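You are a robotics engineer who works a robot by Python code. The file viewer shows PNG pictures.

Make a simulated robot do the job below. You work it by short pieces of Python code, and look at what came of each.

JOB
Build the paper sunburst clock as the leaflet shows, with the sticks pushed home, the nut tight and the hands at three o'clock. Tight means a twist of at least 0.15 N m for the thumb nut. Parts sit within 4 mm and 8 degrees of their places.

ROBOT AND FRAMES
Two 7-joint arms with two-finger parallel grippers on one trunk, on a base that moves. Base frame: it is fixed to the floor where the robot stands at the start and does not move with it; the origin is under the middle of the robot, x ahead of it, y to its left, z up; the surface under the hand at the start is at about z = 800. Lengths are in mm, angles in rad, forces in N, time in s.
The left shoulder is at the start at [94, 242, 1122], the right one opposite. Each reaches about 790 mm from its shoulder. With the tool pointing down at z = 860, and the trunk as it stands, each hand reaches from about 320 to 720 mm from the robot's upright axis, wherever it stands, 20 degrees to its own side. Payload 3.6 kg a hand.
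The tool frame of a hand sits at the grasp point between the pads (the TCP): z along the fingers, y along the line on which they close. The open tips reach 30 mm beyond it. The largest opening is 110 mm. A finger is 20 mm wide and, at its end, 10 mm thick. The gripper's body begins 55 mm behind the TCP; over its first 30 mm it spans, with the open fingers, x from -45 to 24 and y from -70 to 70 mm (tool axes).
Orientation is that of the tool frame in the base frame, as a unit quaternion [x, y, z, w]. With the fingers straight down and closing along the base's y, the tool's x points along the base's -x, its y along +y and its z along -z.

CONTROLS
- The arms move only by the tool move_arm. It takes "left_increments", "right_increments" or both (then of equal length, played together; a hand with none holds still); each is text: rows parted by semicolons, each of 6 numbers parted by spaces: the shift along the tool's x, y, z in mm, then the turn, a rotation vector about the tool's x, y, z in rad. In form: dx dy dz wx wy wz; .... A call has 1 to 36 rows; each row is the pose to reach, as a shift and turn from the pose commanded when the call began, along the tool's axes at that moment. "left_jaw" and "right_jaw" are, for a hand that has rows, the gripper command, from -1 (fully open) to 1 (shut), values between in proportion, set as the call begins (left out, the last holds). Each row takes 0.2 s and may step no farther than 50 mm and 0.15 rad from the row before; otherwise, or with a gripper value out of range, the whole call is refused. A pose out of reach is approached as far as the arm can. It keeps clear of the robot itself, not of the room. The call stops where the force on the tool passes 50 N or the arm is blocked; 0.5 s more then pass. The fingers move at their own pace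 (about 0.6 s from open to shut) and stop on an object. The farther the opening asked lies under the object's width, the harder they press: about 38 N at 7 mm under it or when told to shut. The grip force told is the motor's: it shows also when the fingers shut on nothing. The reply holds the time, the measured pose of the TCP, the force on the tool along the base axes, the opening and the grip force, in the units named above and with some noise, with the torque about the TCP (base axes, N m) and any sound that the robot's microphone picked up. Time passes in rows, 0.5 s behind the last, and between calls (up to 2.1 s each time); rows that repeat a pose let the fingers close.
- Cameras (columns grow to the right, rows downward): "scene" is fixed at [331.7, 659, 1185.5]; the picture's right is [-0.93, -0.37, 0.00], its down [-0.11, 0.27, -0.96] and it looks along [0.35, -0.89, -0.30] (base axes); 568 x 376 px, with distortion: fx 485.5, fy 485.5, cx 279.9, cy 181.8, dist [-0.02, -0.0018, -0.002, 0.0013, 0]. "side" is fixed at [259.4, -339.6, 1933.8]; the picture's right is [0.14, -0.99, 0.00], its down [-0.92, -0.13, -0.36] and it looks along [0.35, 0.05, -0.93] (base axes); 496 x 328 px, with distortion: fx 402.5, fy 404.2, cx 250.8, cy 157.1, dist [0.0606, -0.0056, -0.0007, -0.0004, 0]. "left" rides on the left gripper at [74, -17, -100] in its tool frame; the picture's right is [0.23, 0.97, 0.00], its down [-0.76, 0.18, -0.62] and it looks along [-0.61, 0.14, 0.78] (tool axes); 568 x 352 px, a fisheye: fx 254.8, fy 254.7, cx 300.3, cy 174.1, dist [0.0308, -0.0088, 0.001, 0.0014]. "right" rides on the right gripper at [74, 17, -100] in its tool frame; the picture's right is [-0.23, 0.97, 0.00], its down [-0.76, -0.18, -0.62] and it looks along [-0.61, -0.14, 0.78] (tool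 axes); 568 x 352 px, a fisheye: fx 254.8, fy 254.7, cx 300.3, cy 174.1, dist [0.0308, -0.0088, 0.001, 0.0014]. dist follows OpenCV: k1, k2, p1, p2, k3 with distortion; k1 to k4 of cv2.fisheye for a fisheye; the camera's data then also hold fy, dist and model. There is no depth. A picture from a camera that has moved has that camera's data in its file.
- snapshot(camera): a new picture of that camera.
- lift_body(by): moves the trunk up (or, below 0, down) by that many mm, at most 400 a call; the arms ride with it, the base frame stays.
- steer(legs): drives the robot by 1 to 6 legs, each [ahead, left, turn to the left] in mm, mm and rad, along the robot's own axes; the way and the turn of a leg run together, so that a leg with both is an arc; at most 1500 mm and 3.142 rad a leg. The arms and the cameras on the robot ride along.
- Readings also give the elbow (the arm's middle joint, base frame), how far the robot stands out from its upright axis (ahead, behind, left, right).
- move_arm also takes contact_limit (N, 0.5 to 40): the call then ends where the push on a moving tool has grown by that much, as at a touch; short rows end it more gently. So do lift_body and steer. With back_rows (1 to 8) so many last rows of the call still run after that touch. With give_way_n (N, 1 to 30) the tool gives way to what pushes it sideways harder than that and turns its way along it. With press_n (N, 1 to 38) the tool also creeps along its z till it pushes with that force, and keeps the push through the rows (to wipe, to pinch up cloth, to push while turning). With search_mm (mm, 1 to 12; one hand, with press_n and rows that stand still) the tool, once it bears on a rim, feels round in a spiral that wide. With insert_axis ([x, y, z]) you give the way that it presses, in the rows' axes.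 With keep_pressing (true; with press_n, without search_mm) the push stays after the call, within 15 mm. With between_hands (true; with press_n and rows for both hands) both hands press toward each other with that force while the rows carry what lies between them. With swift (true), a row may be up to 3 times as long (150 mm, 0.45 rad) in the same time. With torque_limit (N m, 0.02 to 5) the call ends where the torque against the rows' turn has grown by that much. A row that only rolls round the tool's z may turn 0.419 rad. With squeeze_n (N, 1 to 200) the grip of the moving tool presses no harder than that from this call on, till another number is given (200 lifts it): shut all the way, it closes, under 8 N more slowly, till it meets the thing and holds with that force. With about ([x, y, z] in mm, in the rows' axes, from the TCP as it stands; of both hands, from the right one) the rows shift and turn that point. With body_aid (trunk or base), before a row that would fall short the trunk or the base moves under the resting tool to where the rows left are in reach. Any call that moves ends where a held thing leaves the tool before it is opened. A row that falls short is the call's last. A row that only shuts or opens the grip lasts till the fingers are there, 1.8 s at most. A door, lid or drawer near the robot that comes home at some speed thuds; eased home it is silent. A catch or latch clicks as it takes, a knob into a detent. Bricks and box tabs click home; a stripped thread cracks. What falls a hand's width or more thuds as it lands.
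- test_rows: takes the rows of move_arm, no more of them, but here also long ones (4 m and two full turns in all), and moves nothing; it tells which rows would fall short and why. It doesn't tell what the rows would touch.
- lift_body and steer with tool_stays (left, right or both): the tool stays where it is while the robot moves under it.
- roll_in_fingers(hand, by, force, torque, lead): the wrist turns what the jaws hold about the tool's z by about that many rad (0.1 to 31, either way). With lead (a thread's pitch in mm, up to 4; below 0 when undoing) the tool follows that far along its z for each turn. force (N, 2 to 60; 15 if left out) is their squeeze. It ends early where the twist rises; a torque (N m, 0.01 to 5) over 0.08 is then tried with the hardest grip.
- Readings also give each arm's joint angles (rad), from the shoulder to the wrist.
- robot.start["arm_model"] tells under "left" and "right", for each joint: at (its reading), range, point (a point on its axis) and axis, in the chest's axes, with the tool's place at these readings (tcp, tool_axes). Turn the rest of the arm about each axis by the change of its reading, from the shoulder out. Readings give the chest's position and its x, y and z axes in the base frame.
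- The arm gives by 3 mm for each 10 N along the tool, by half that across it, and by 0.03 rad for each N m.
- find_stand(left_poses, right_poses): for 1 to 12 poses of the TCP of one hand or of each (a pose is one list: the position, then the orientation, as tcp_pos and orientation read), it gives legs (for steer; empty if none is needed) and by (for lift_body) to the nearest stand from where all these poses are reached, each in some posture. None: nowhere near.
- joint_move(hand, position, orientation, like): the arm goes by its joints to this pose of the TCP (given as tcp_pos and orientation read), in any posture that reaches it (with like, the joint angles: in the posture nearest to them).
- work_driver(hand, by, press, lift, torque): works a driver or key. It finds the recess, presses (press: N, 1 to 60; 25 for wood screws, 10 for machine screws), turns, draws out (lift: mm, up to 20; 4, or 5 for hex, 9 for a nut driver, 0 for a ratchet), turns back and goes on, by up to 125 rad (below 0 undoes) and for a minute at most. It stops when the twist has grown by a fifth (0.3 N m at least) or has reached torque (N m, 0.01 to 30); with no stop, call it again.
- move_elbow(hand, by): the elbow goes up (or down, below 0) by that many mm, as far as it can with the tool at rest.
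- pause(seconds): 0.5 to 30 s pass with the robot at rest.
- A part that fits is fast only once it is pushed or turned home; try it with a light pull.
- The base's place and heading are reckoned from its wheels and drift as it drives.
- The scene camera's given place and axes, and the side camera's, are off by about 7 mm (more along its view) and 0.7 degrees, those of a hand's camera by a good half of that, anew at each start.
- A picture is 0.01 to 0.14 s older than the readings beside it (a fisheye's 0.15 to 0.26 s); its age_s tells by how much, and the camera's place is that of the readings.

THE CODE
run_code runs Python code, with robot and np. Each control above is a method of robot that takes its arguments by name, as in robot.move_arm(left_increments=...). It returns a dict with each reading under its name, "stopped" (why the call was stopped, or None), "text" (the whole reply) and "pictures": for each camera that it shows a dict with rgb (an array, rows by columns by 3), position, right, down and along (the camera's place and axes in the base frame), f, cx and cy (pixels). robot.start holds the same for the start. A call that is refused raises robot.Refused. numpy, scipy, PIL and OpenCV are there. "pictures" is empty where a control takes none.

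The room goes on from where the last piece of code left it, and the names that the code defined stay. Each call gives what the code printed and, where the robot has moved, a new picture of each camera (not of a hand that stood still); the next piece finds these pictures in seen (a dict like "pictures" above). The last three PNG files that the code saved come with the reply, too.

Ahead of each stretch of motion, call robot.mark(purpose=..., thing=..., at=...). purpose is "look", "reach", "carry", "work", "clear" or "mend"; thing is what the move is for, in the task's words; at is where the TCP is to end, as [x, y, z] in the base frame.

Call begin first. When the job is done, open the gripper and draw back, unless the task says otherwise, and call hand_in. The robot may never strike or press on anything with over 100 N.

Request:
begin()

```text
The code runs in /workdir/runs/start0.
time_s: 0.0
left_tcp_pos: [347.1, 29.5, 1125.2]
left_orientation: [0.0, 1.0, 0.0, 0.001]
left_force: [-1.2, -0.5, 1.0]
left_wrist_torque: [0.02, 0.02, -0.02]
left_grip_width: 109.9
left_grasp_force: 0.0
left_joint angles: [2.553, 0.333, -1.695, 1.96, 2.84, -1.742, 2.07]
left_elbow: [316.8, 315.7, 1331.8]
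right_tcp_pos: [390.3, -273.0, 1096.6]
right_orientation: [-0.001, 1.0, 0.0, 0.0]
right_force: [0.1, 0.4, 0.7]
right_wrist_torque: [0.0, 0.02, 0.01]
right_grip_width: 109.9
right_grasp_force: 0.0
right_joint angles: [2.189, 1.096, -1.454, 2.143, -2.026, 2.37, -2.906]
right_elbow: [248.0, -509.2, 1192.8]
trunk travel left (down, up): [-239.0, 524.0]
robot x, y, heading: [-1.0, 3.4, -0.001]
stands out: [444.0, 270.0, 373.0, 572.0]
chest position: [75.7, 0.9, 1125.6]
chest axes: [[0.9781, 0.0, -0.2079], [0.0, 1.0, 0.0001], [0.2079, -0.0001, 0.9781]]
at 0 s; pictures: scene, right, left, side
```

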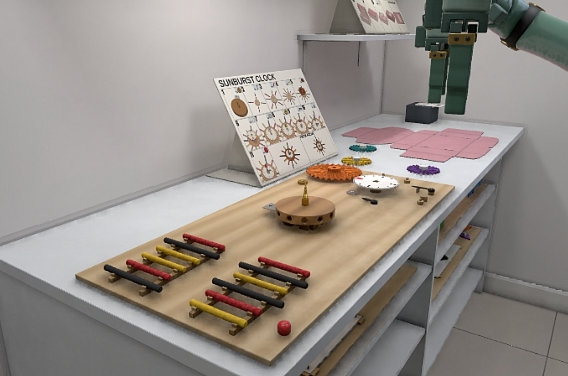

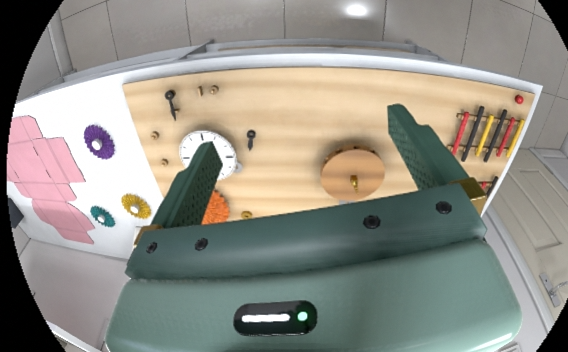

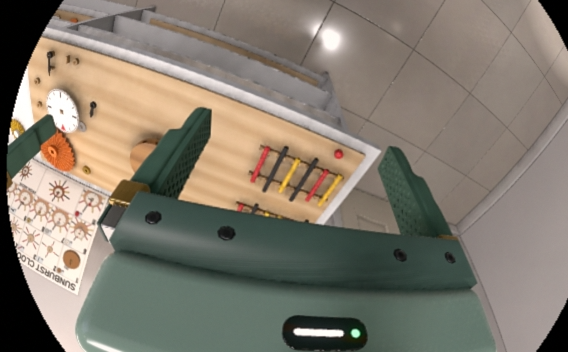

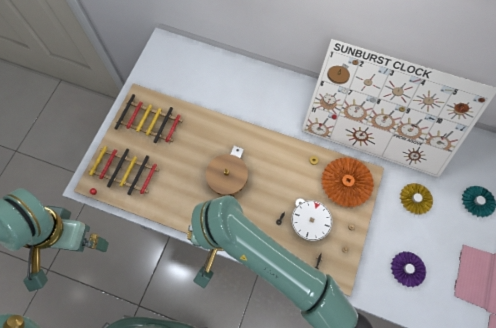

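```python
import numpy as np, cv2, json
from PIL import Image
S=robot.start
print(S.keys())
for k,p in S['pictures'].items():
    print(k,{a:(b if a!='rgb' else b.shape) for a,b in p.items()})
def crop(p,box,s,name):
    im=Image.fromarray(p['rgb'] if isinstance(p,dict) else p).crop(box)
    im=im.resize((int(im.width*s),int(im.height*s)),Image.LANCZOS); im.save(name)
crop(S['pictures']['side'],(295,30,496,185),6,'a.png')
crop(S['pictures']['scene'],(205,60,345,195),8,'b.png')
print(S['arm_model'])
```

```text
dict_keys(['stopped', 'text', 'time_s', 'left_tcp_pos', 'left_orientation', 'left_force', 'left_wrist_torque', 'left_grip_width', 'left_grasp_force', 'left_joint angles', 'left_elbow', 'right_tcp_pos', 'right_orientation', 'right_force', 'right_wrist_torque', 'right_grip_width', 'right_grasp_force', 'right_joint angles', 'right_elbow', 'trunk travel left (down, up)', 'robot x, y, heading', 'stands out', 'chest position', 'chest axes', 'pictures', 'arm_model'])
scene {'position': array([ 331.7,  659. , 1185.5]), 'right': array([-0.9297, -0.3683,  0.    ]), 'down': array([-0.1087,  0.2745, -0.9554]), 'along': array([ 0.3519, -0.8883, -0.2953]), 'f': 485.5, 'cx': 279.9, 'cy': 181.8, 'fy': 485.5, 'dist': array([-0.02  , -0.0018, -0.002 ,  0.0013,  0.    ]), 'model': 'radial', 'age_s': 0.038, 'rgb': (376, 568, 3)}
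right {'position': array([ 315.4, -255.1, 1197.2]), 'right': array([0.2284, 0.9736, 0.0011]), 'down': array([ 0.7618, -0.1793,  0.6225]), 'along': array([ 0.6063, -0.1414, -0.7826]), 'f': 254.8, 'cx': 300.3, 'cy': 174.1, 'fy': 254.7, 'dist': array([ 0.0308, -0.0088,  0.001 ,  0.0014]), 'model': 'fisheye', 'age_s': 0.186, 'rgb': (352, 568, 3)}
left {'position': array([ 273.5,   13.7, 1225.4]), 'right': array([-2.275e-01,  9.738e-01,  6.000e-04]), 'down': array([0.7622, 0.1778, 0.6225]), 'along': array([ 0.6061,  0.1421, -0.7826]), 'f': 254.8, 'cx': 300.3, 'cy': 174.1, 'fy': 254.7, 'dist': array([ 0.0308, -0.0088,  0.001 ,  0.0014]), 'model': 'fisheye', 'age_s': 0.201, 'rgb': (352, 568, 3)}
side {'position': array([ 259.4, -339.6, 1933.8]), 'right': array([ 0.1413, -0.99  ,  0.    ]), 'down': array([-0.9248, -0.132 , -0.3569]), 'along': array([ 0.3534,  0.0504, -0.9341]), 'f': 402.5, 'cx': 250.8, 'cy': 157.1, 'fy': 404.2, 'dist': array([ 0.0606, -0.0056, -0.0007, -0.0004,  0.    ]), 'model': 'radial', 'age_s': 0.027, 'rgb': (328, 496, 3)}
{'left': {'at': [2.55394, 0.33318, -1.69454, 1.96018, 2.83948, -1.74201, 2.06944], 'range': [[-1.15192, 2.96706], [-0.40143, 2.56563], [-2.56563, 2.56563], [0.03491, 2.51327], [-2.86234, 2.86234], [-2.86234, 2.86234], [-3.00197, 3.00197]], 'point': [[19.4, 173.8, 0.1], [19.4, 241.9, 0.1], [68.4, 272.5, 73.8], [190.9, 316.5, 251.5], [213.9, 223.6, 264.6], [226.2, 29.4, 242.7], [237.6, 29.4, 188.9]], 'axis': [[0.0, -1.0, 0.0001], [-0.8325, 0.0001, 0.554], [-0.5235, -0.3271, -0.7867], [0.8038, 0.1165, -0.5833], [-0.0625, 0.9917, 0.1119], [-0.8483, 0.4135, 0.3309], [-0.2082, -0.0001, 0.9781]], 'slides': [False, False, False, False, False, False, False], 'tcp': [265.7, 29.4, 56.9], 'tool_axes': [[-0.9781, -0.0006, -0.2082], [-0.0007, 1.0, 0.0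], [0.2082, 0.0001, -0.9781]]}, 'right': {'at': [2.18952, 1.09589, -1.45351, 2.14344, -2.02633, 2.36981, -2.90667], 'range': [[-1.15192, 2.96706], [-0.40143, 2.56563], [-2.56563, 2.56563], [0.03491, 2.51327], [-2.86234, 2.86234], [-2.86234, 2.86234], [-3.00197, 3.00197]], 'point': [[19.4, -173.5, 0.2], [19.3, -241.6, 0.2], [54.2, -324.8, 25.1], [154.5, -505.8, 100.8], [205.8, -440.8, 150.7], [273.5, -271.7, 222.6], [284.9, -271.7, 168.8]], 'axis': [[0.0, -1.0, 0.0001], [0.5804, -0.0001, -0.8143], [0.3724, -0.8893, 0.2655], [-0.6612, -0.0534, 0.7484], [0.3457, 0.8636, 0.367], [-0.093, 0.8422, -0.5311], [0.2078, 0.0, -0.9782]], 'slides': [False, False, False, False, False, False, False], 'tcp': [313.0, -271.7, 36.7], 'tool_axes': [[-0.9782, 0.0001, -0.2078], [0.0001, 1.0, 0.0], [0.2078, 0.0, -0.9782]]}}
at 0 s; pictures: a.png, b.png
```

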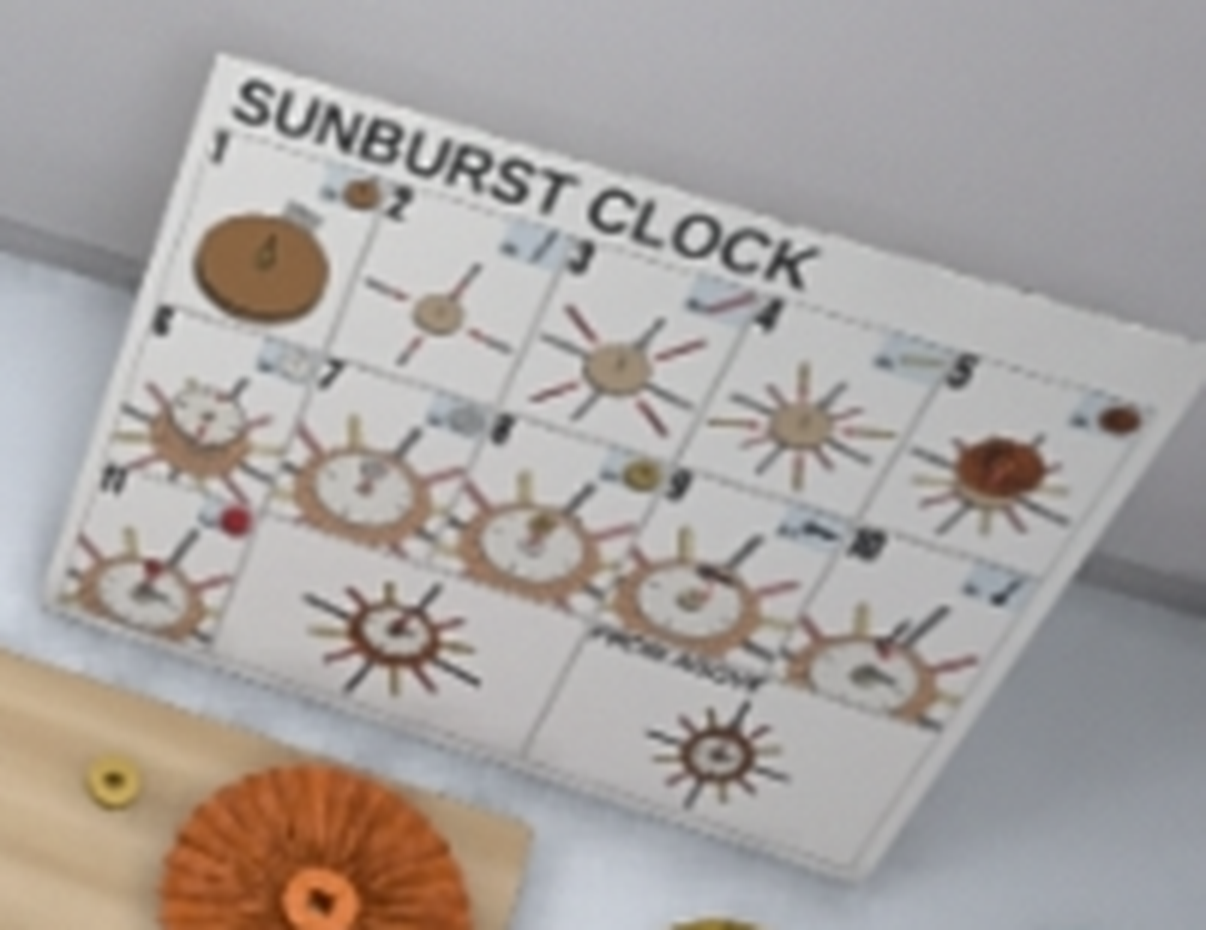

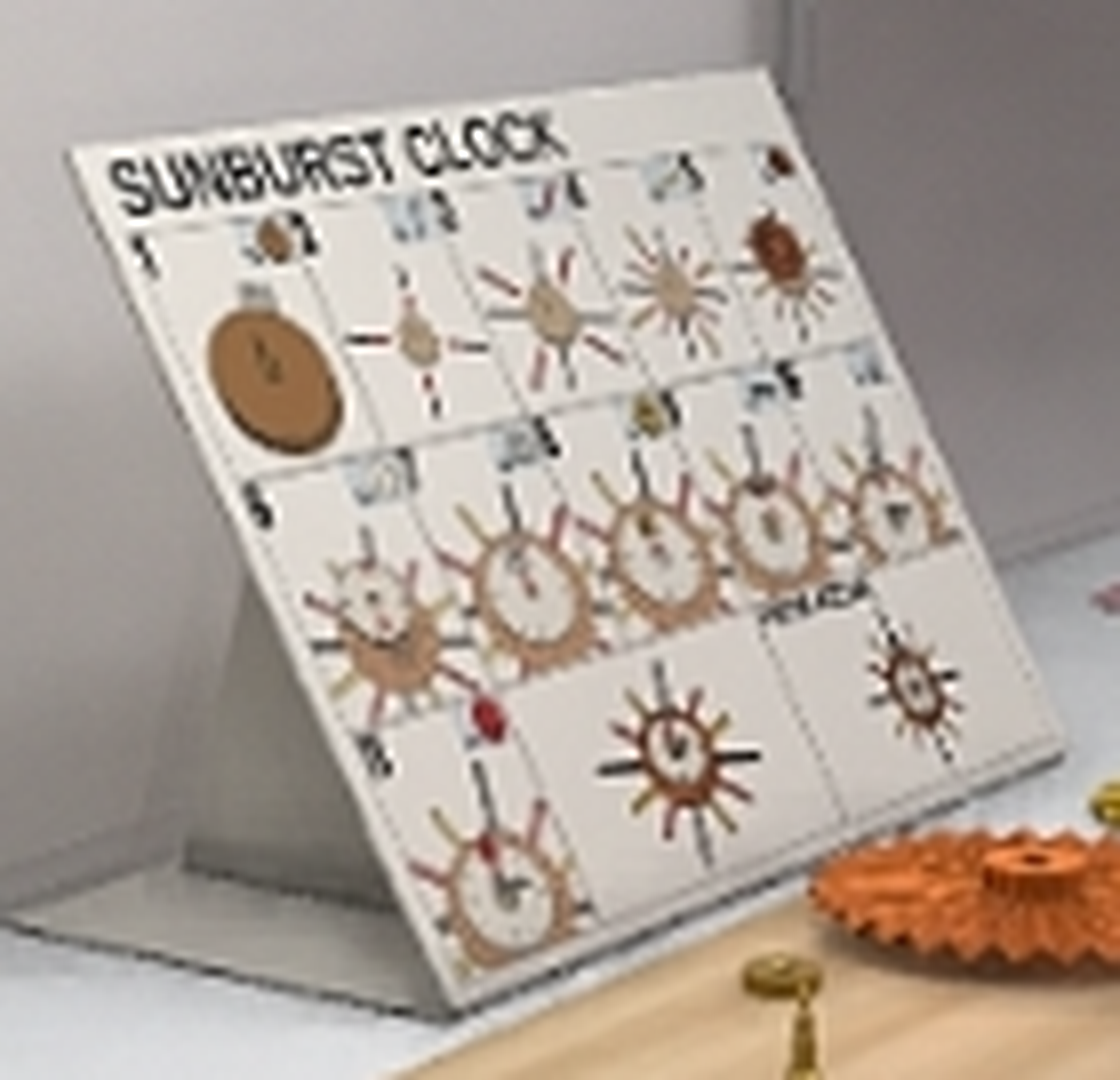

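```python
def snap(cam,n=1):
    ps=[robot.snapshot(camera=cam)['pictures'][cam] for i in range(n)]
    p=dict(ps[-1]); p['rgb']=np.clip(np.mean([q['rgb'].astype(float) for q in ps],0)+.5,0,255).astype(np.uint8)
    return p
P0={c:snap(c,8) for c in ['scene','side','left','right']}
crop(P0['scene'],(250,150,470,250),6,'a.png')
crop(P0['scene'],(70,215,330,370),5,'b.png')
crop(P0['side'],(190,130,390,290),6,'c.png')
```

```text
at 0 s; pictures: a.png, b.png, c.png
```

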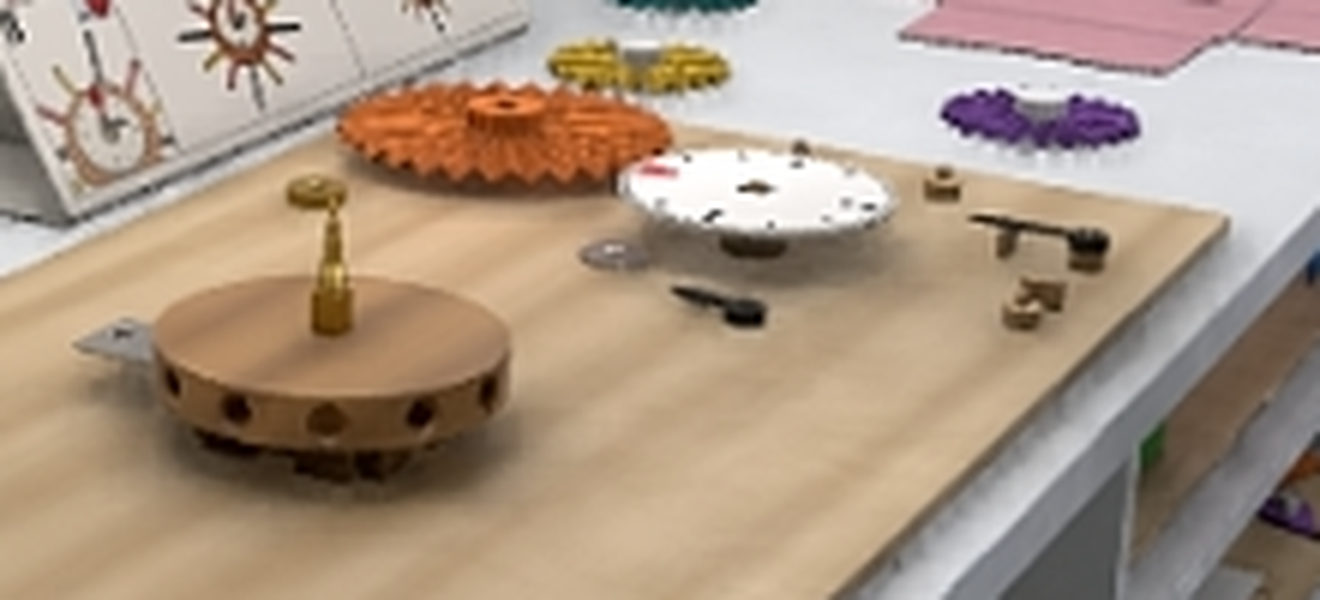

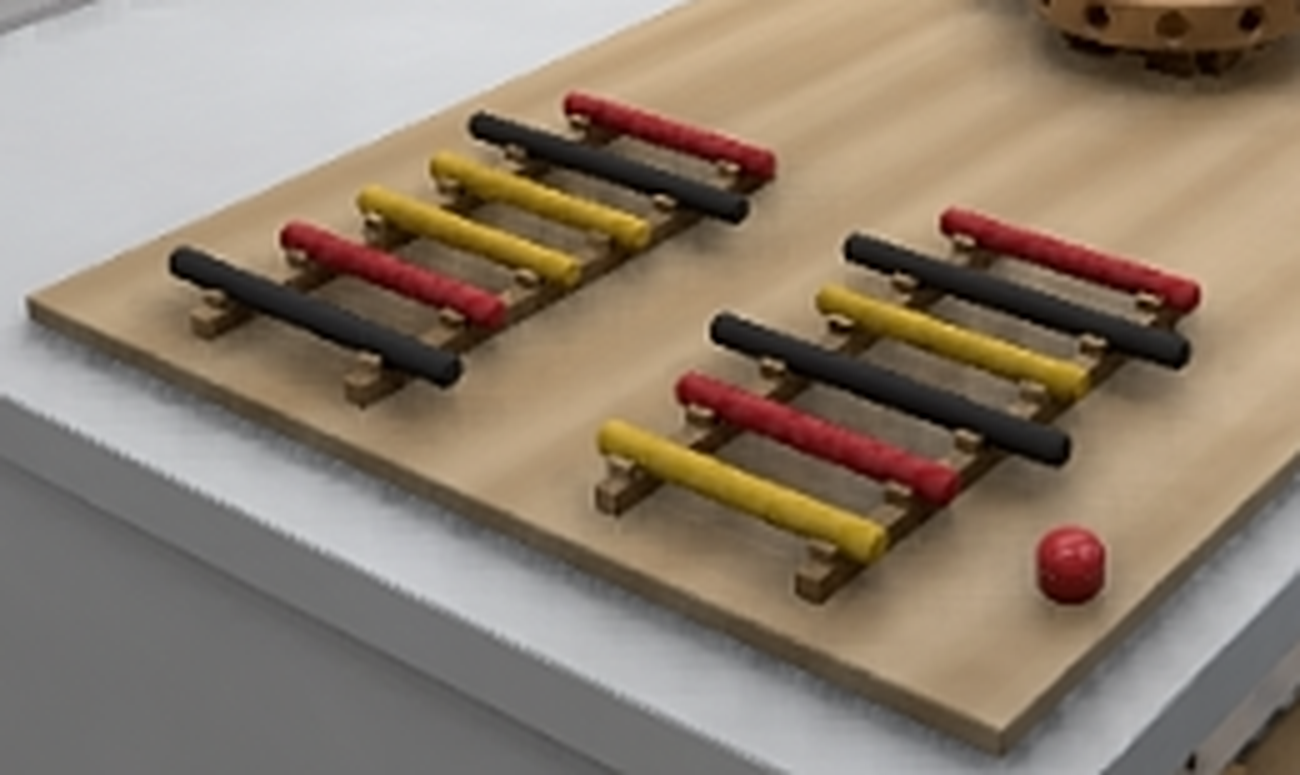

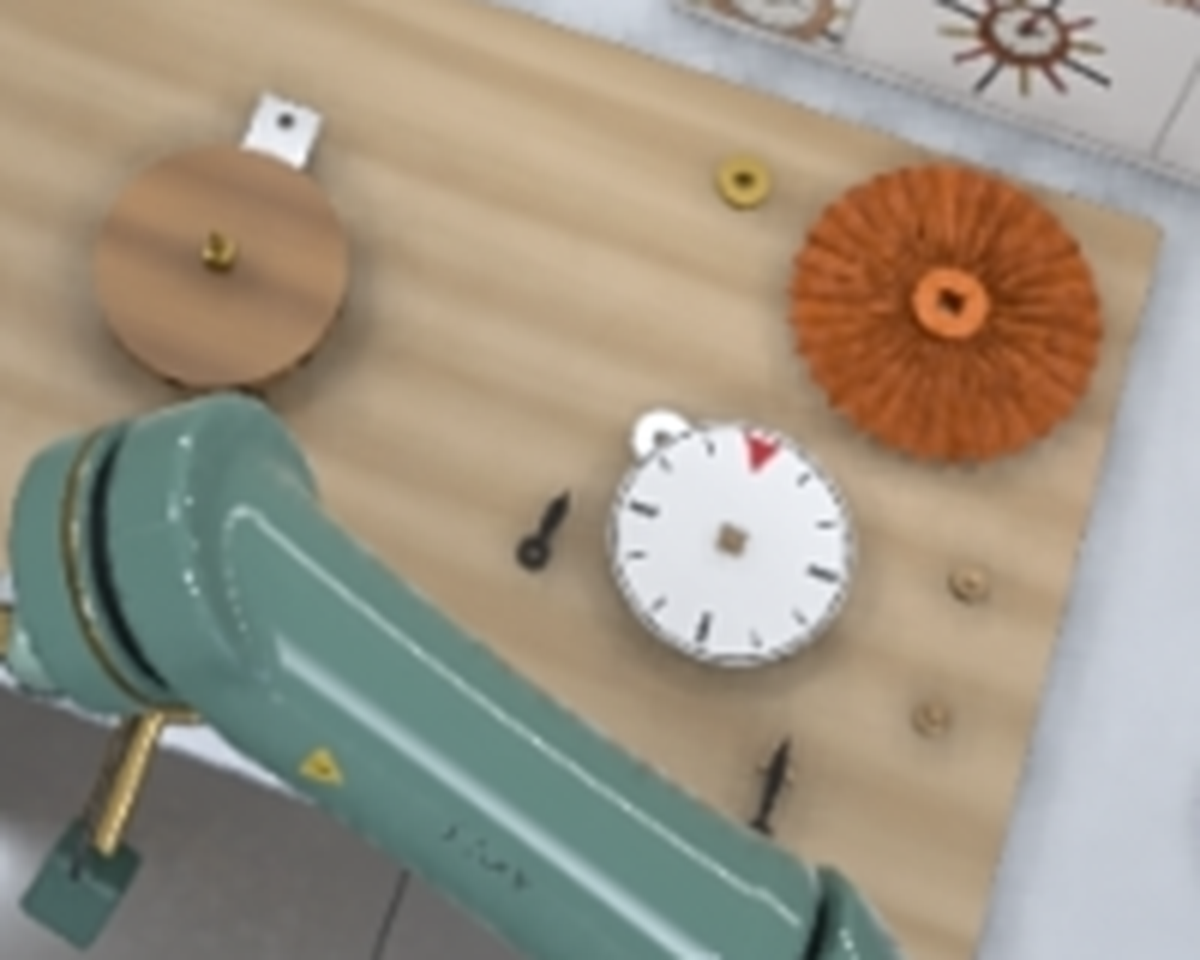

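```python
from scipy.spatial.transform import Rotation as Rot
from scipy.optimize import least_squares
def K(p): return np.array([[p['f'],0,p['cx']],[0,p.get('fy',p['f']),p['cy']],[0,0,1.]])
def Rc(p):
    M=np.array([p['right'],p['down'],p['along']],float)
    u,s,vt=np.linalg.svd(M); return u@vt
def proj(p,X):
    X=np.atleast_2d(np.array(X,float)); c=(X-p['position'])@Rc(p).T
    d=np.array(p['dist'],float)
    if p['model']=='fisheye':
        r=np.hypot(c[:,0],c[:,1]); th=np.arctan2(r,c[:,2])
        td=th*(1+d[0]*th**2+d[1]*th**4+d[2]*th**6+d[3]*th**8)
        s=td/np.maximum(r,1e-9); x=c[:,0]*s; y=c[:,1]*s
    else:
        a=c[:,0]/c[:,2]; b=c[:,1]/c[:,2]; r2=a*a+b*b
        k=1+d[0]*r2+d[1]*r2**2+d[4]*r2**3
        x=a*k+2*d[2]*a*b+d[3]*(r2+2*a*a); y=b*k+d[2]*(r2+2*b*b)+2*d[3]*a*b
    return np.c_[p['f']*x+p['cx'],p['fy']*y+p['cy']]
def ray(p,uv):
    uv=np.array(uv,float).reshape(-1,1,2)
    if p['model']=='fisheye':
        x=(uv[:,0,0]-p['cx'])/p['f']; y=(uv[:,0,1]-p['cy'])/p['fy']; td=np.hypot(x,y); d=p['dist']; th=td.copy()
        for i in range(20): th=td/(1+d[0]*th**2+d[1]*th**4+d[2]*th**6+d[3]*th**8)
        s=np.sin(th)/np.maximum(td,1e-9); c=np.c_[x*s,y*s,np.cos(th)]
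    else:
        n=cv2.undistortPoints(uv,K(p),np.array(p['dist'],float)).reshape(-1,2); c=np.c_[n,np.ones(len(n))]
    v=c@Rc(p); return v/np.linalg.norm(v,axis=1)[:,None]
def onz(p,uv,z):
    v=ray(p,uv); t=(z-p['position'][2])/v[:,2]; r=p['position']+v*t[:,None]
    return r[0] if len(r)==1 else r
def tri(obs):
    A=np.zeros((3,3)); b=np.zeros(3)
    for p,uv in obs:
        v=ray(p,uv)[0]; M=np.eye(3)-np.outer(v,v); A+=M; b+=M@p['position']
    X=np.linalg.solve(A,b)
    return X,[np.round(proj(p,X)[0]-uv,1) for p,uv in obs]
def uncrop(box,s,xy): return np.array([box[0]+(xy[0]+.5)/s-.5,box[1]+(xy[1]+.5)/s-.5])
def planeview(p,o,ex,ey,w,h,s):
    # image of plane: pixel (i,j) -> o+ex*j/s+ey*i/s
    jj,ii=np.meshgrid(np.arange(int(w*s)),np.arange(int(h*s)))
    X=np.array(o,float)+jj.reshape(-1,1)/s*np.array(ex,float)+ii.reshape(-1,1)/s*np.array(ey,float)
    uv=proj(p,X).astype(np.float32)
    return cv2.remap(p['rgb'],uv[:,0].reshape(jj.shape),uv[:,1].reshape(jj.shape),cv2.INTER_CUBIC)
np.set_printoptions(precision=2,suppress=True,linewidth=160)
# leaflet
src=np.float32([uncrop((295,30),6,q) for q in [(218,54),(1232,345),(862,885),(42,608)]])
H=cv2.getPerspectiveTransform(np.float32([(0,0),(1500,0),(1500,1050),(0,1050)]),src)
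im=cv2.warpPerspective(P0['side']['rgb'],H,(1500,1050),flags=cv2.INTER_LANCZOS4|cv2.WARP_INVERSE_MAP)
Image.fromarray(im).save('a.png')
crop(P0['right'],(110,60,400,240),5,'b.png')
crop(P0['left'],(0,30,200,300),4,'c.png')
for nm,a,b in [('spindle base',(332,333),(219,260)),('tabhole',(122,332),(286,121)),('nut',(316,186),(744,181)),('dial',(757,187),(731,541)),('fan',(506,104),(951,301)),('hourhub',(745,307),(533,553)),('peg1',(943,172),(932,716)),('peg2',(802,146),(968,581)),('corner',(600,100),(1162,228)),('washer',(617,253),(660,438)),('mintip',(972,218),(787,738))]:
    print(nm,tri([(P0['scene'],uncrop((250,150),6,a)),(P0['side'],uncrop((190,130),6,b))]))
```

```text
spindle base (array([ 618.42, -217.02,  849.75]), [array([2.8, 1.1]), array([-0.1, -2.1])])
tabhole (array([ 701.27, -235.29,  832.1 ]), [array([3.3, 1.4]), array([-0.3, -2.6])])
nut (array([ 706.82, -462.69,  820.66]), [array([2.9, 1.2]), array([-0.2, -2.7])])
dial (array([ 522.69, -470.35,  839.75]), [array([2.9, 0.8]), array([ 0. , -2.6])])
fan (array([ 652.91, -563.53,  836.87]), [array([2.5, 0.9]), array([-0.1, -2.5])])
hourhub (array([ 508.86, -382.24,  819.17]), [array([3.1, 0.9]), array([ 0.1, -2.6])])
peg1 (array([ 460.65, -568.26,  825.64]), [array([3. , 0.7]), array([ 0.1, -2.9])])
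peg2 (array([ 523.26, -580.79,  826.94]), [array([2.7, 0.8]), array([-0. , -2.7])])
corner (array([ 669.53, -665.69,  825.17]), [array([-9.5, -3.9]), array([ 0. , 10.3])])
washer (array([ 571.52, -435.52,  816.61]), [array([2.5, 0.8]), array([-0. , -2.2])])
mintip (array([ 441.04, -504.63,  826.3 ]), [array([3. , 0.7]), array([ 0.1, -2.7])])
at 0 s; pictures: a.png, b.png, c.png
```

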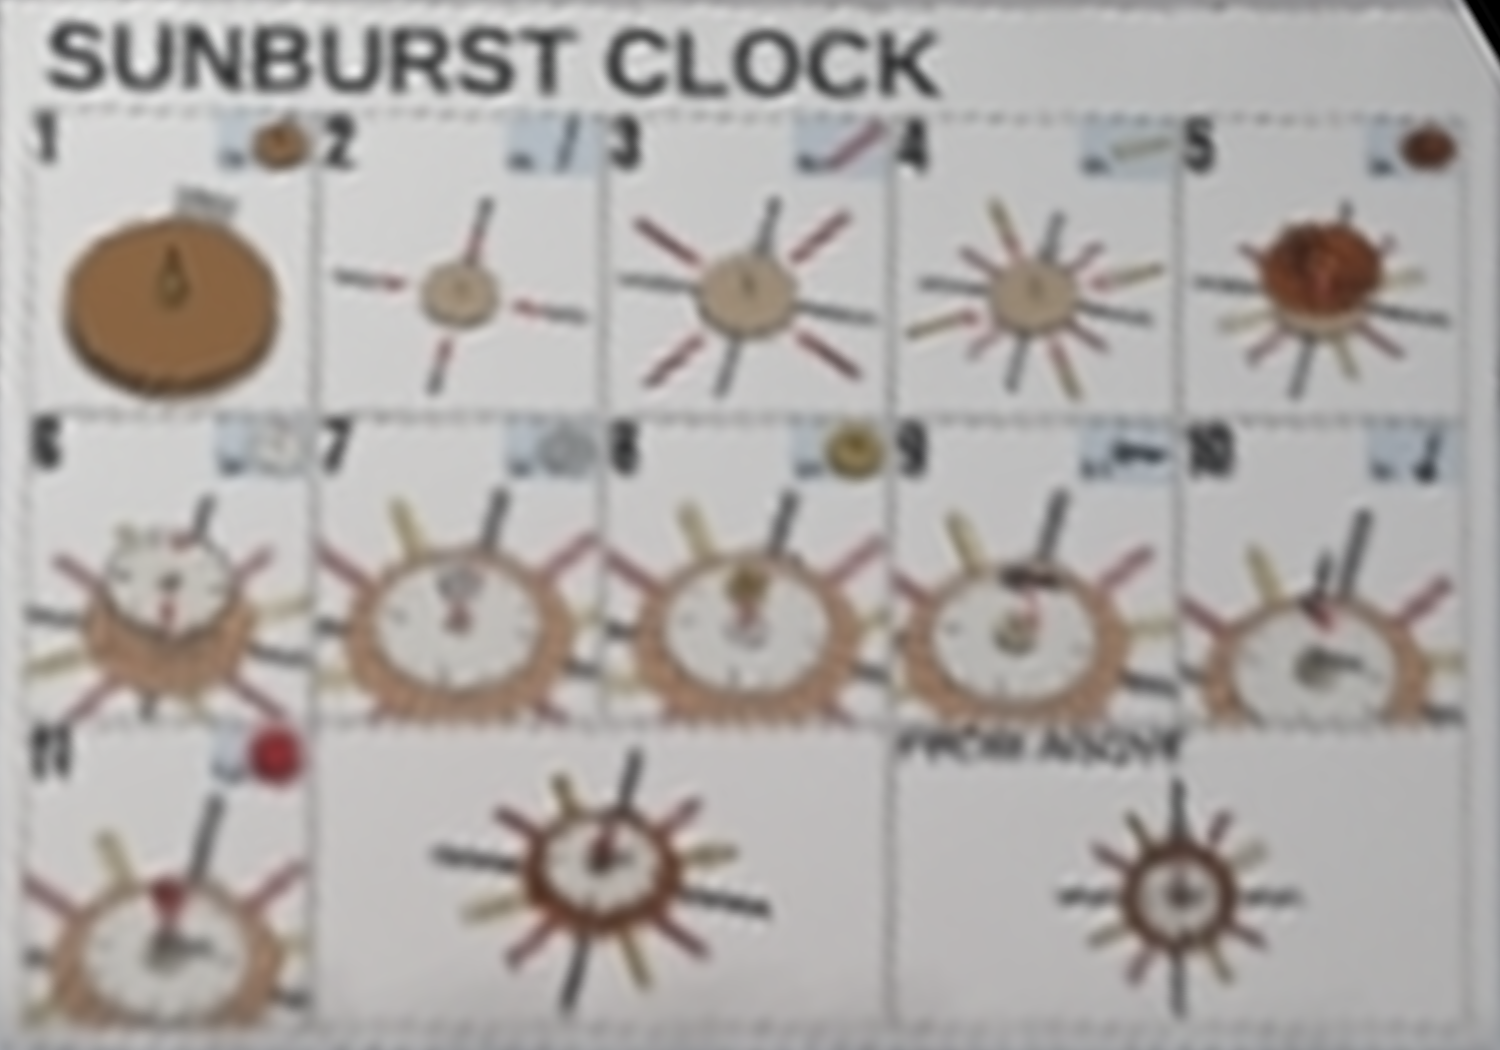

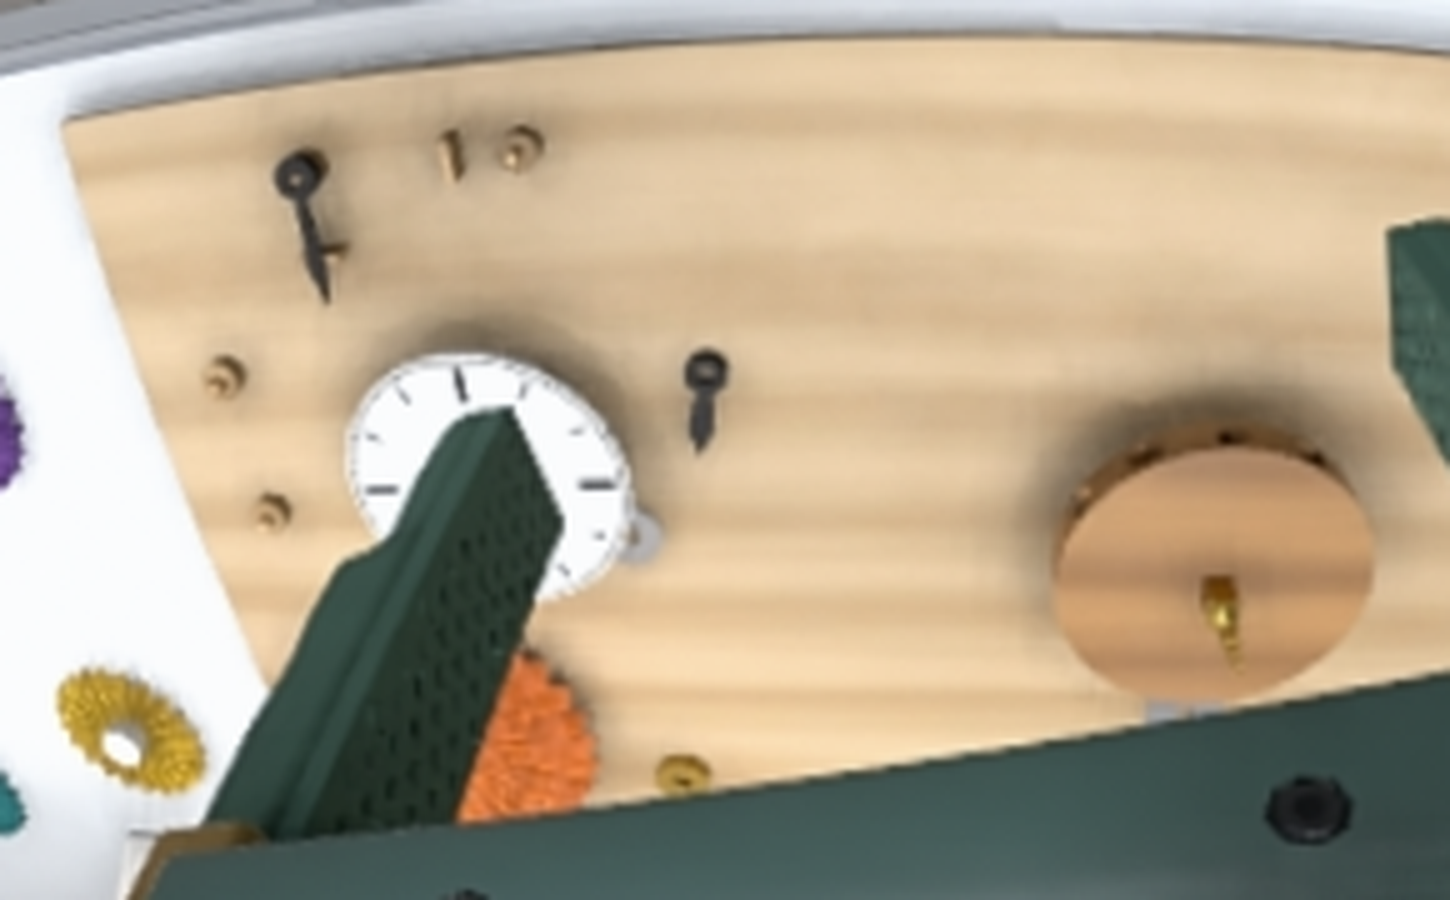

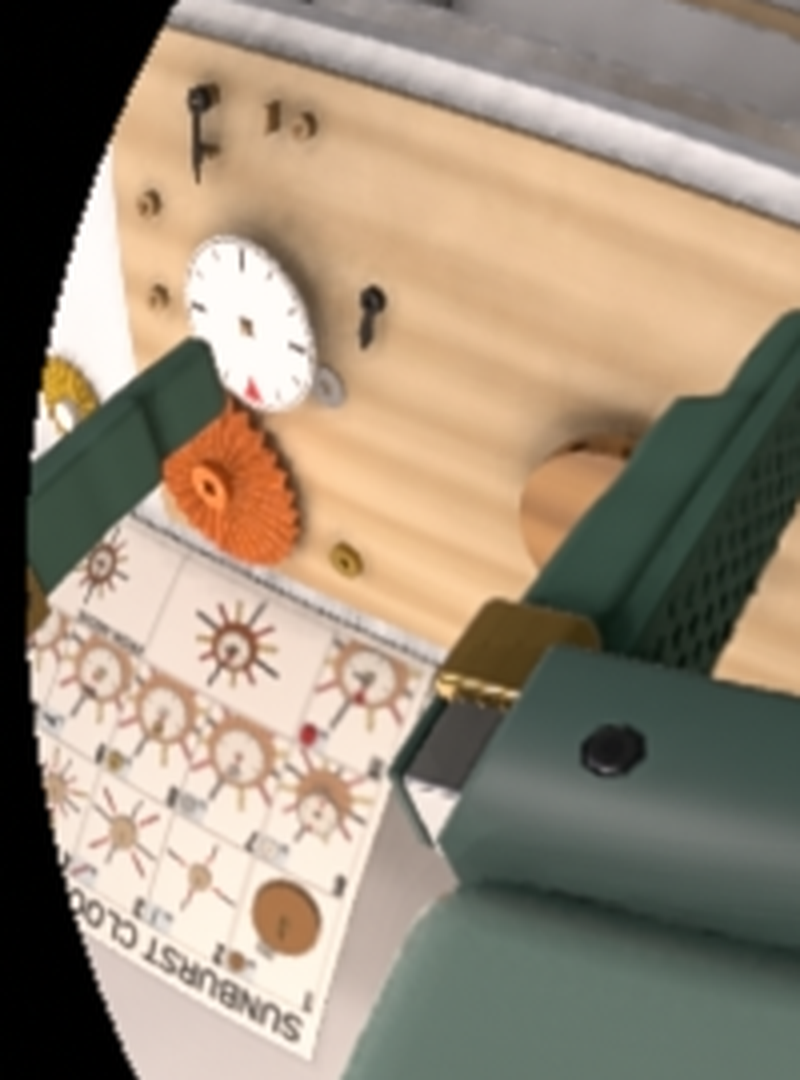

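```python
P0['scene']=snap('scene',24); P0['side']=snap('side',16)
def gam(p,g): return (255*((p['rgb'] if isinstance(p,dict) else p)/255.)**g).astype(np.uint8)
crop(gam(P0['scene'],.55),(258,176,344,240),14,'a.png')
crop(P0['side'],(55,70,205,225),7,'b.png')
crop(P0['left'],(220,125,390,235),8,'c.png')
```

```text
at 0 s; pictures: a.png, b.png, c.png
```

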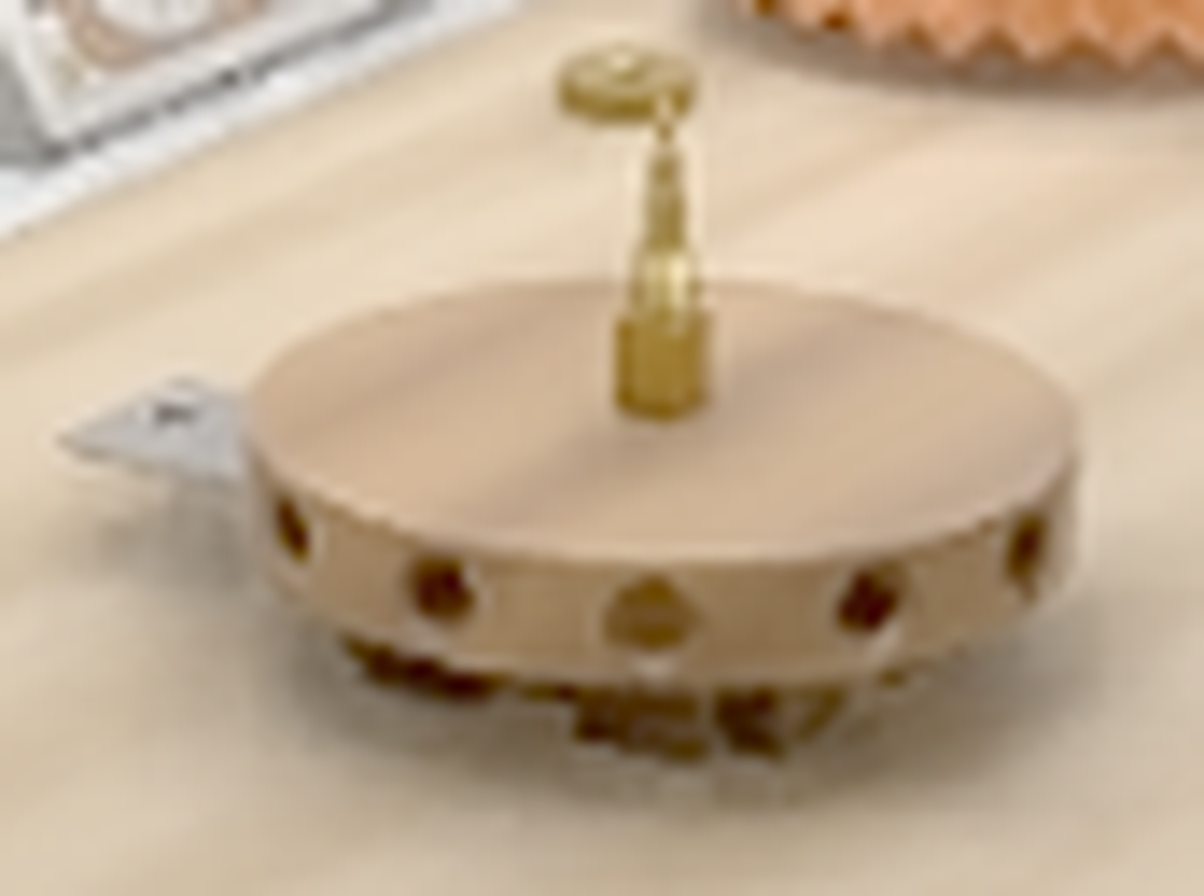

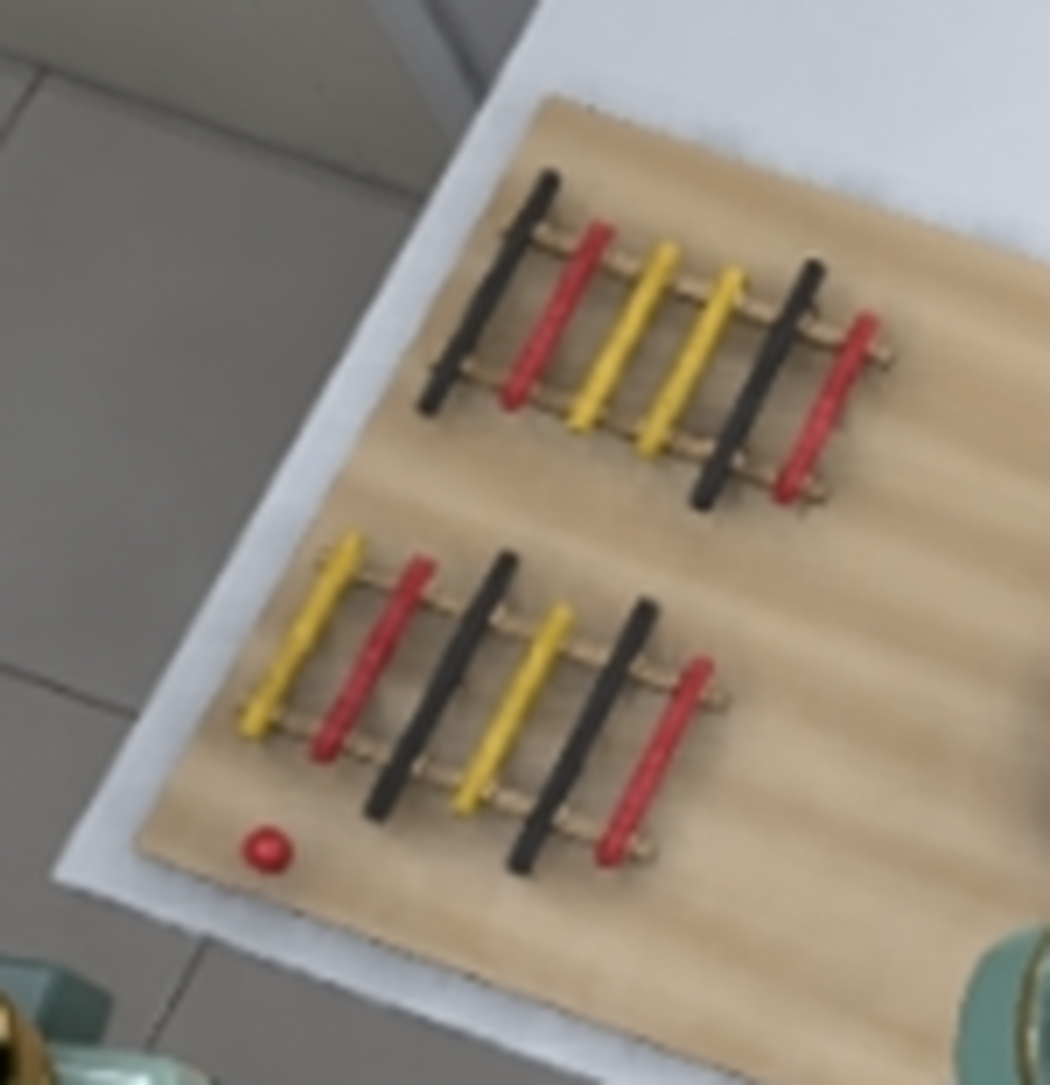

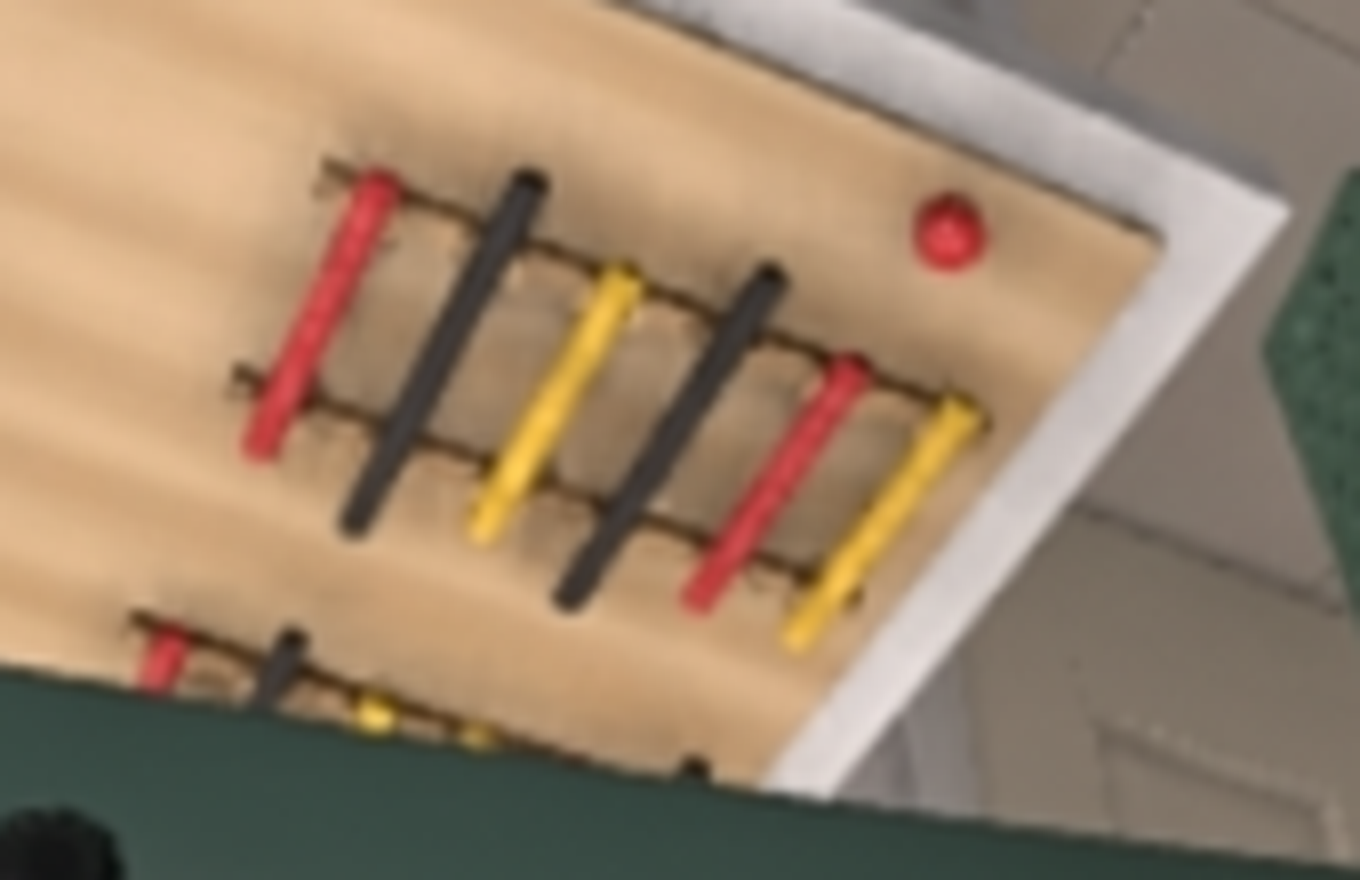

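```python
OBS0=[]
def add(lst,cam,box,s,d):
    for k,v in d.items(): lst.append((cam,k,uncrop(box,s,v)))
add(OBS0,'scene',(70,215),5,dict(F1f=(948,221),F1n=(1188,296),F2f=(853,248),F2n=(1178,352),F3f=(825,299),F3n=(1078,382),F4f=(720,328),F4n=(1058,447),F5f=(686,386),F5n=(944,485),F6f=(607,436),F6n=(872,544),B1f=(572,104),B1n=(768,165),B2f=(478,125),B2n=(738,209),B3f=(438,165),B3n=(639,235),B4f=(367,198),B4n=(568,272),B5f=(290,236),B5n=(495,313),B6f=(178,262),B6n=(450,371),cap=(1070,565),cNL=(1002,735),cFL=(27,299)))
add(OBS0,'side',(55,70),7,dict(F1f=(702,661),F1n=(607,860),F2f=(648,601),F2n=(518,868),F3f=(564,606),F3n=(463,808),F4f=(509,555),F4n=(375,815),F5f=(425,561),F5n=(320,755),F6f=(353,537),F6n=(250,734),B1f=(870,316),B1n=(783,497),B2f=(816,263),B2n=(701,505),B3f=(736,269),B3n=(647,451),B4f=(670,246),B4n=(578,427),B5f=(603,225),B5n=(510,403),B6f=(551,174),B6n=(426,410),cap=(268,850),cNL=(135,845),cFL=(546,93)))
add(OBS0,'left',(220,125),8,dict(F1f=(258,455),F1n=(380,180),F2f=(353,528),F2n=(531,180),F3f=(481,537),F3n=(628,277),F4f=(567,603),F4n=(773,274),F5f=(694,606),F5n=(853,365),F6f=(794,642),F6n=(965,406),B1n=(172,635),B2n=(294,638),cap=(950,233),cNL=(1166,244)))
add(OBS0,'right',(110,60),5,dict(peg1=(216,380),peg2=(265,516),hour=(706,372),nut=(683,775),washer=(635,537),mintip=(327,302),minhub=(297,177),cNR=(63,123),tip=(1238,667),hpeg=(513,156),hourtip=(699,452)))
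add(OBS0,'left',(0,30),4,dict(peg1=(144,204),peg2=(154,297),hour=(372,299),nut=(345,559),washer=(325,386),mintip=(198,183),minhub=(199,98),dial=(247,326),fan=(207,487),hourtip=(365,348)))
add(OBS0,'scene',(250,150),6,dict(base=(332,326),tab=(122,332),nut=(316,186),dial=(757,187),fan=(506,104),hour=(745,307),peg1=(943,172),peg2=(802,146),washer=(617,253),mintip=(972,218),minhub=(1089,237),cNR=(1229,215),tip=(334,198),hourtip=(671,289),hpeg=(1023,298)))
add(OBS0,'side',(190,130),6,dict(tab=(286,121),nut=(744,181),dial=(731,541),fan=(951,301),hour=(533,553),peg1=(932,716),peg2=(968,581),washer=(660,438),mintip=(787,738),hourtip=(569,491),tip=(216,243),base=(220,262)))
def adj(p,d):
    q=dict(p); R=Rc(p); R2=Rot.from_rotvec(d[3:]).as_matrix()@R
    q['position']=p['position']+d[:3]@R; q['right'],q['down'],q['along']=R2; return q
cams=['scene','side','left','right']; names=sorted({o[1] for o in OBS0})
X0=np.array([tri([(P0[c],uv) for c,k,uv in OBS0 if k==n])[0] for n in names])
sig={'scene':[4,4,7,.007,.007,.007],'side':[4,4,7,.007,.007,.007],'left':[2.3,2.3,4,.004,.004,.004],'right':[2.3,2.3,4,.004,.004,.004]}
def res(x):
    D=x[:24].reshape(4,6); X=x[24:].reshape(-1,3); Q={c:adj(P0[c],D[i]) for i,c in enumerate(cams)}
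    r=[(proj(Q[c],X[names.index(k)])[0]-uv)/.4 for c,k,uv in OBS0]
    return np.r_[np.ravel(r),np.ravel([D[i]/sig[c] for i,c in enumerate(cams)])]
s=least_squares(res,np.r_[np.zeros(24),X0.ravel()],loss='soft_l1',x_scale='jac')
D0=s.x[:24].reshape(4,6); M0=dict(zip(names,s.x[24:].reshape(-1,3)))
print(np.c_[D0[:,:3],D0[:,3:]*1000], np.std(s.fun[:-24])*.4)
for n in names: print(n,M0[n])
Q0={c:adj(P0[c],D0[i]) for i,c in enumerate(cams)}
for r in 'FB':
  for i in range(1,7):
    a,b=M0[f'{r}{i}n'],M0[f'{r}{i}f']; print(r,i,(a+b)/2,np.linalg.norm(b-a).round(1),np.degrees(np.arctan2(*(b-a)[1::-1])).round(1))
v=M0['cNL']-M0['cNR']; print(np.degrees(np.arctan2(v[1],v[0]))-90)
```

```text
[[ 0.72  2.74  6.03  7.43 -4.63 -4.37]
 [ 1.51 -2.75 -0.84 -2.93 -4.4  -2.69]
 [ 0.11 -0.27 -1.53 -1.64  1.08 -1.49]
 [ 0.69 -0.   -1.24  2.14 -4.73  2.4 ]] 0.23448522804107252
B1f [796.37 -45.94 817.74]
B1n [705.22 -26.48 817.23]
B2f [818.08 -17.35 817.87]
B2n [697.97   8.27 817.34]
B3f [810.91  17.18 818.32]
B3n [719.58  36.33 817.29]
B4f [817.72  48.31 818.65]
B4n [726.56  68.12 818.01]
B5f [824.45  80.27 818.23]
B5n [733.06  99.46 818.19]
B6f [845.95 108.82 818.53]
B6n [725.22 134.35 818.44]
F1f [628.93  -8.53 818.06]
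F1n [539.01  10.58 816.97]
F2f [650.34  19.68 817.61]
F2n [530.67  45.57 817.6 ]
F3f [643.66  54.07 818.07]
F3n [551.91  73.87 818.62]
F4f [664.27  82.35 818.06]
F4n [544.41 108.38 818.41]
F5f [656.61 116.74 818.6 ]
F5n [566.6  136.25 818.02]
F6f [663.65 148.59 818.77]
F6n [572.74 168.13 817.98]
base [ 621.4  -223.38  841.43]
cFL [893.8  126.47 804.66]
cNL [520.99 207.56 802.56]
cNR [ 345.73 -596.03  798.87]
cap [525.62 149.41 811.61]
dial [ 525.38 -477.95  826.44]
fan [ 656.26 -573.82  823.68]
hour [ 511.4  -388.39  806.24]
hourtip [ 543.32 -402.35  805.33]
hpeg [ 414.24 -423.16  811.06]
minhub [ 396.44 -500.89  812.84]
mintip [ 443.56 -512.26  812.97]
nut [ 710.69 -472.18  806.06]
peg1 [ 461.33 -577.56  810.3 ]
peg2 [ 524.67 -590.99  810.63]
tab [ 705.64 -241.96  821.66]
tip [ 620.14 -224.08  886.19]
washer [ 574.53 -442.65  804.47]
F 1 [583.97   1.03 817.51] 91.9 -12.0
F 2 [590.5   32.63 817.6 ] 122.4 -12.2
F 3 [597.78  63.97 818.34] 93.9 -12.2
F 4 [604.34  95.37 818.24] 122.7 -12.3
F 5 [611.61 126.5  818.31] 92.1 -12.2
F 6 [618.19 158.36 818.38] 93.0 -12.1
B 1 [750.79 -36.21 817.48] 93.2 -12.1
B 2 [758.02  -4.54 817.61] 122.8 -12.0
B 3 [765.24  26.76 817.81] 93.3 -11.8
B 4 [772.14  58.21 818.33] 93.3 -12.3
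B 5 [778.75  89.86 818.21] 93.4 -11.9
B 6 [785.58 121.59 818.49] 123.4 -11.9
-12.303446912901222
at 0 s; pictures: none, as the robot has not moved
```

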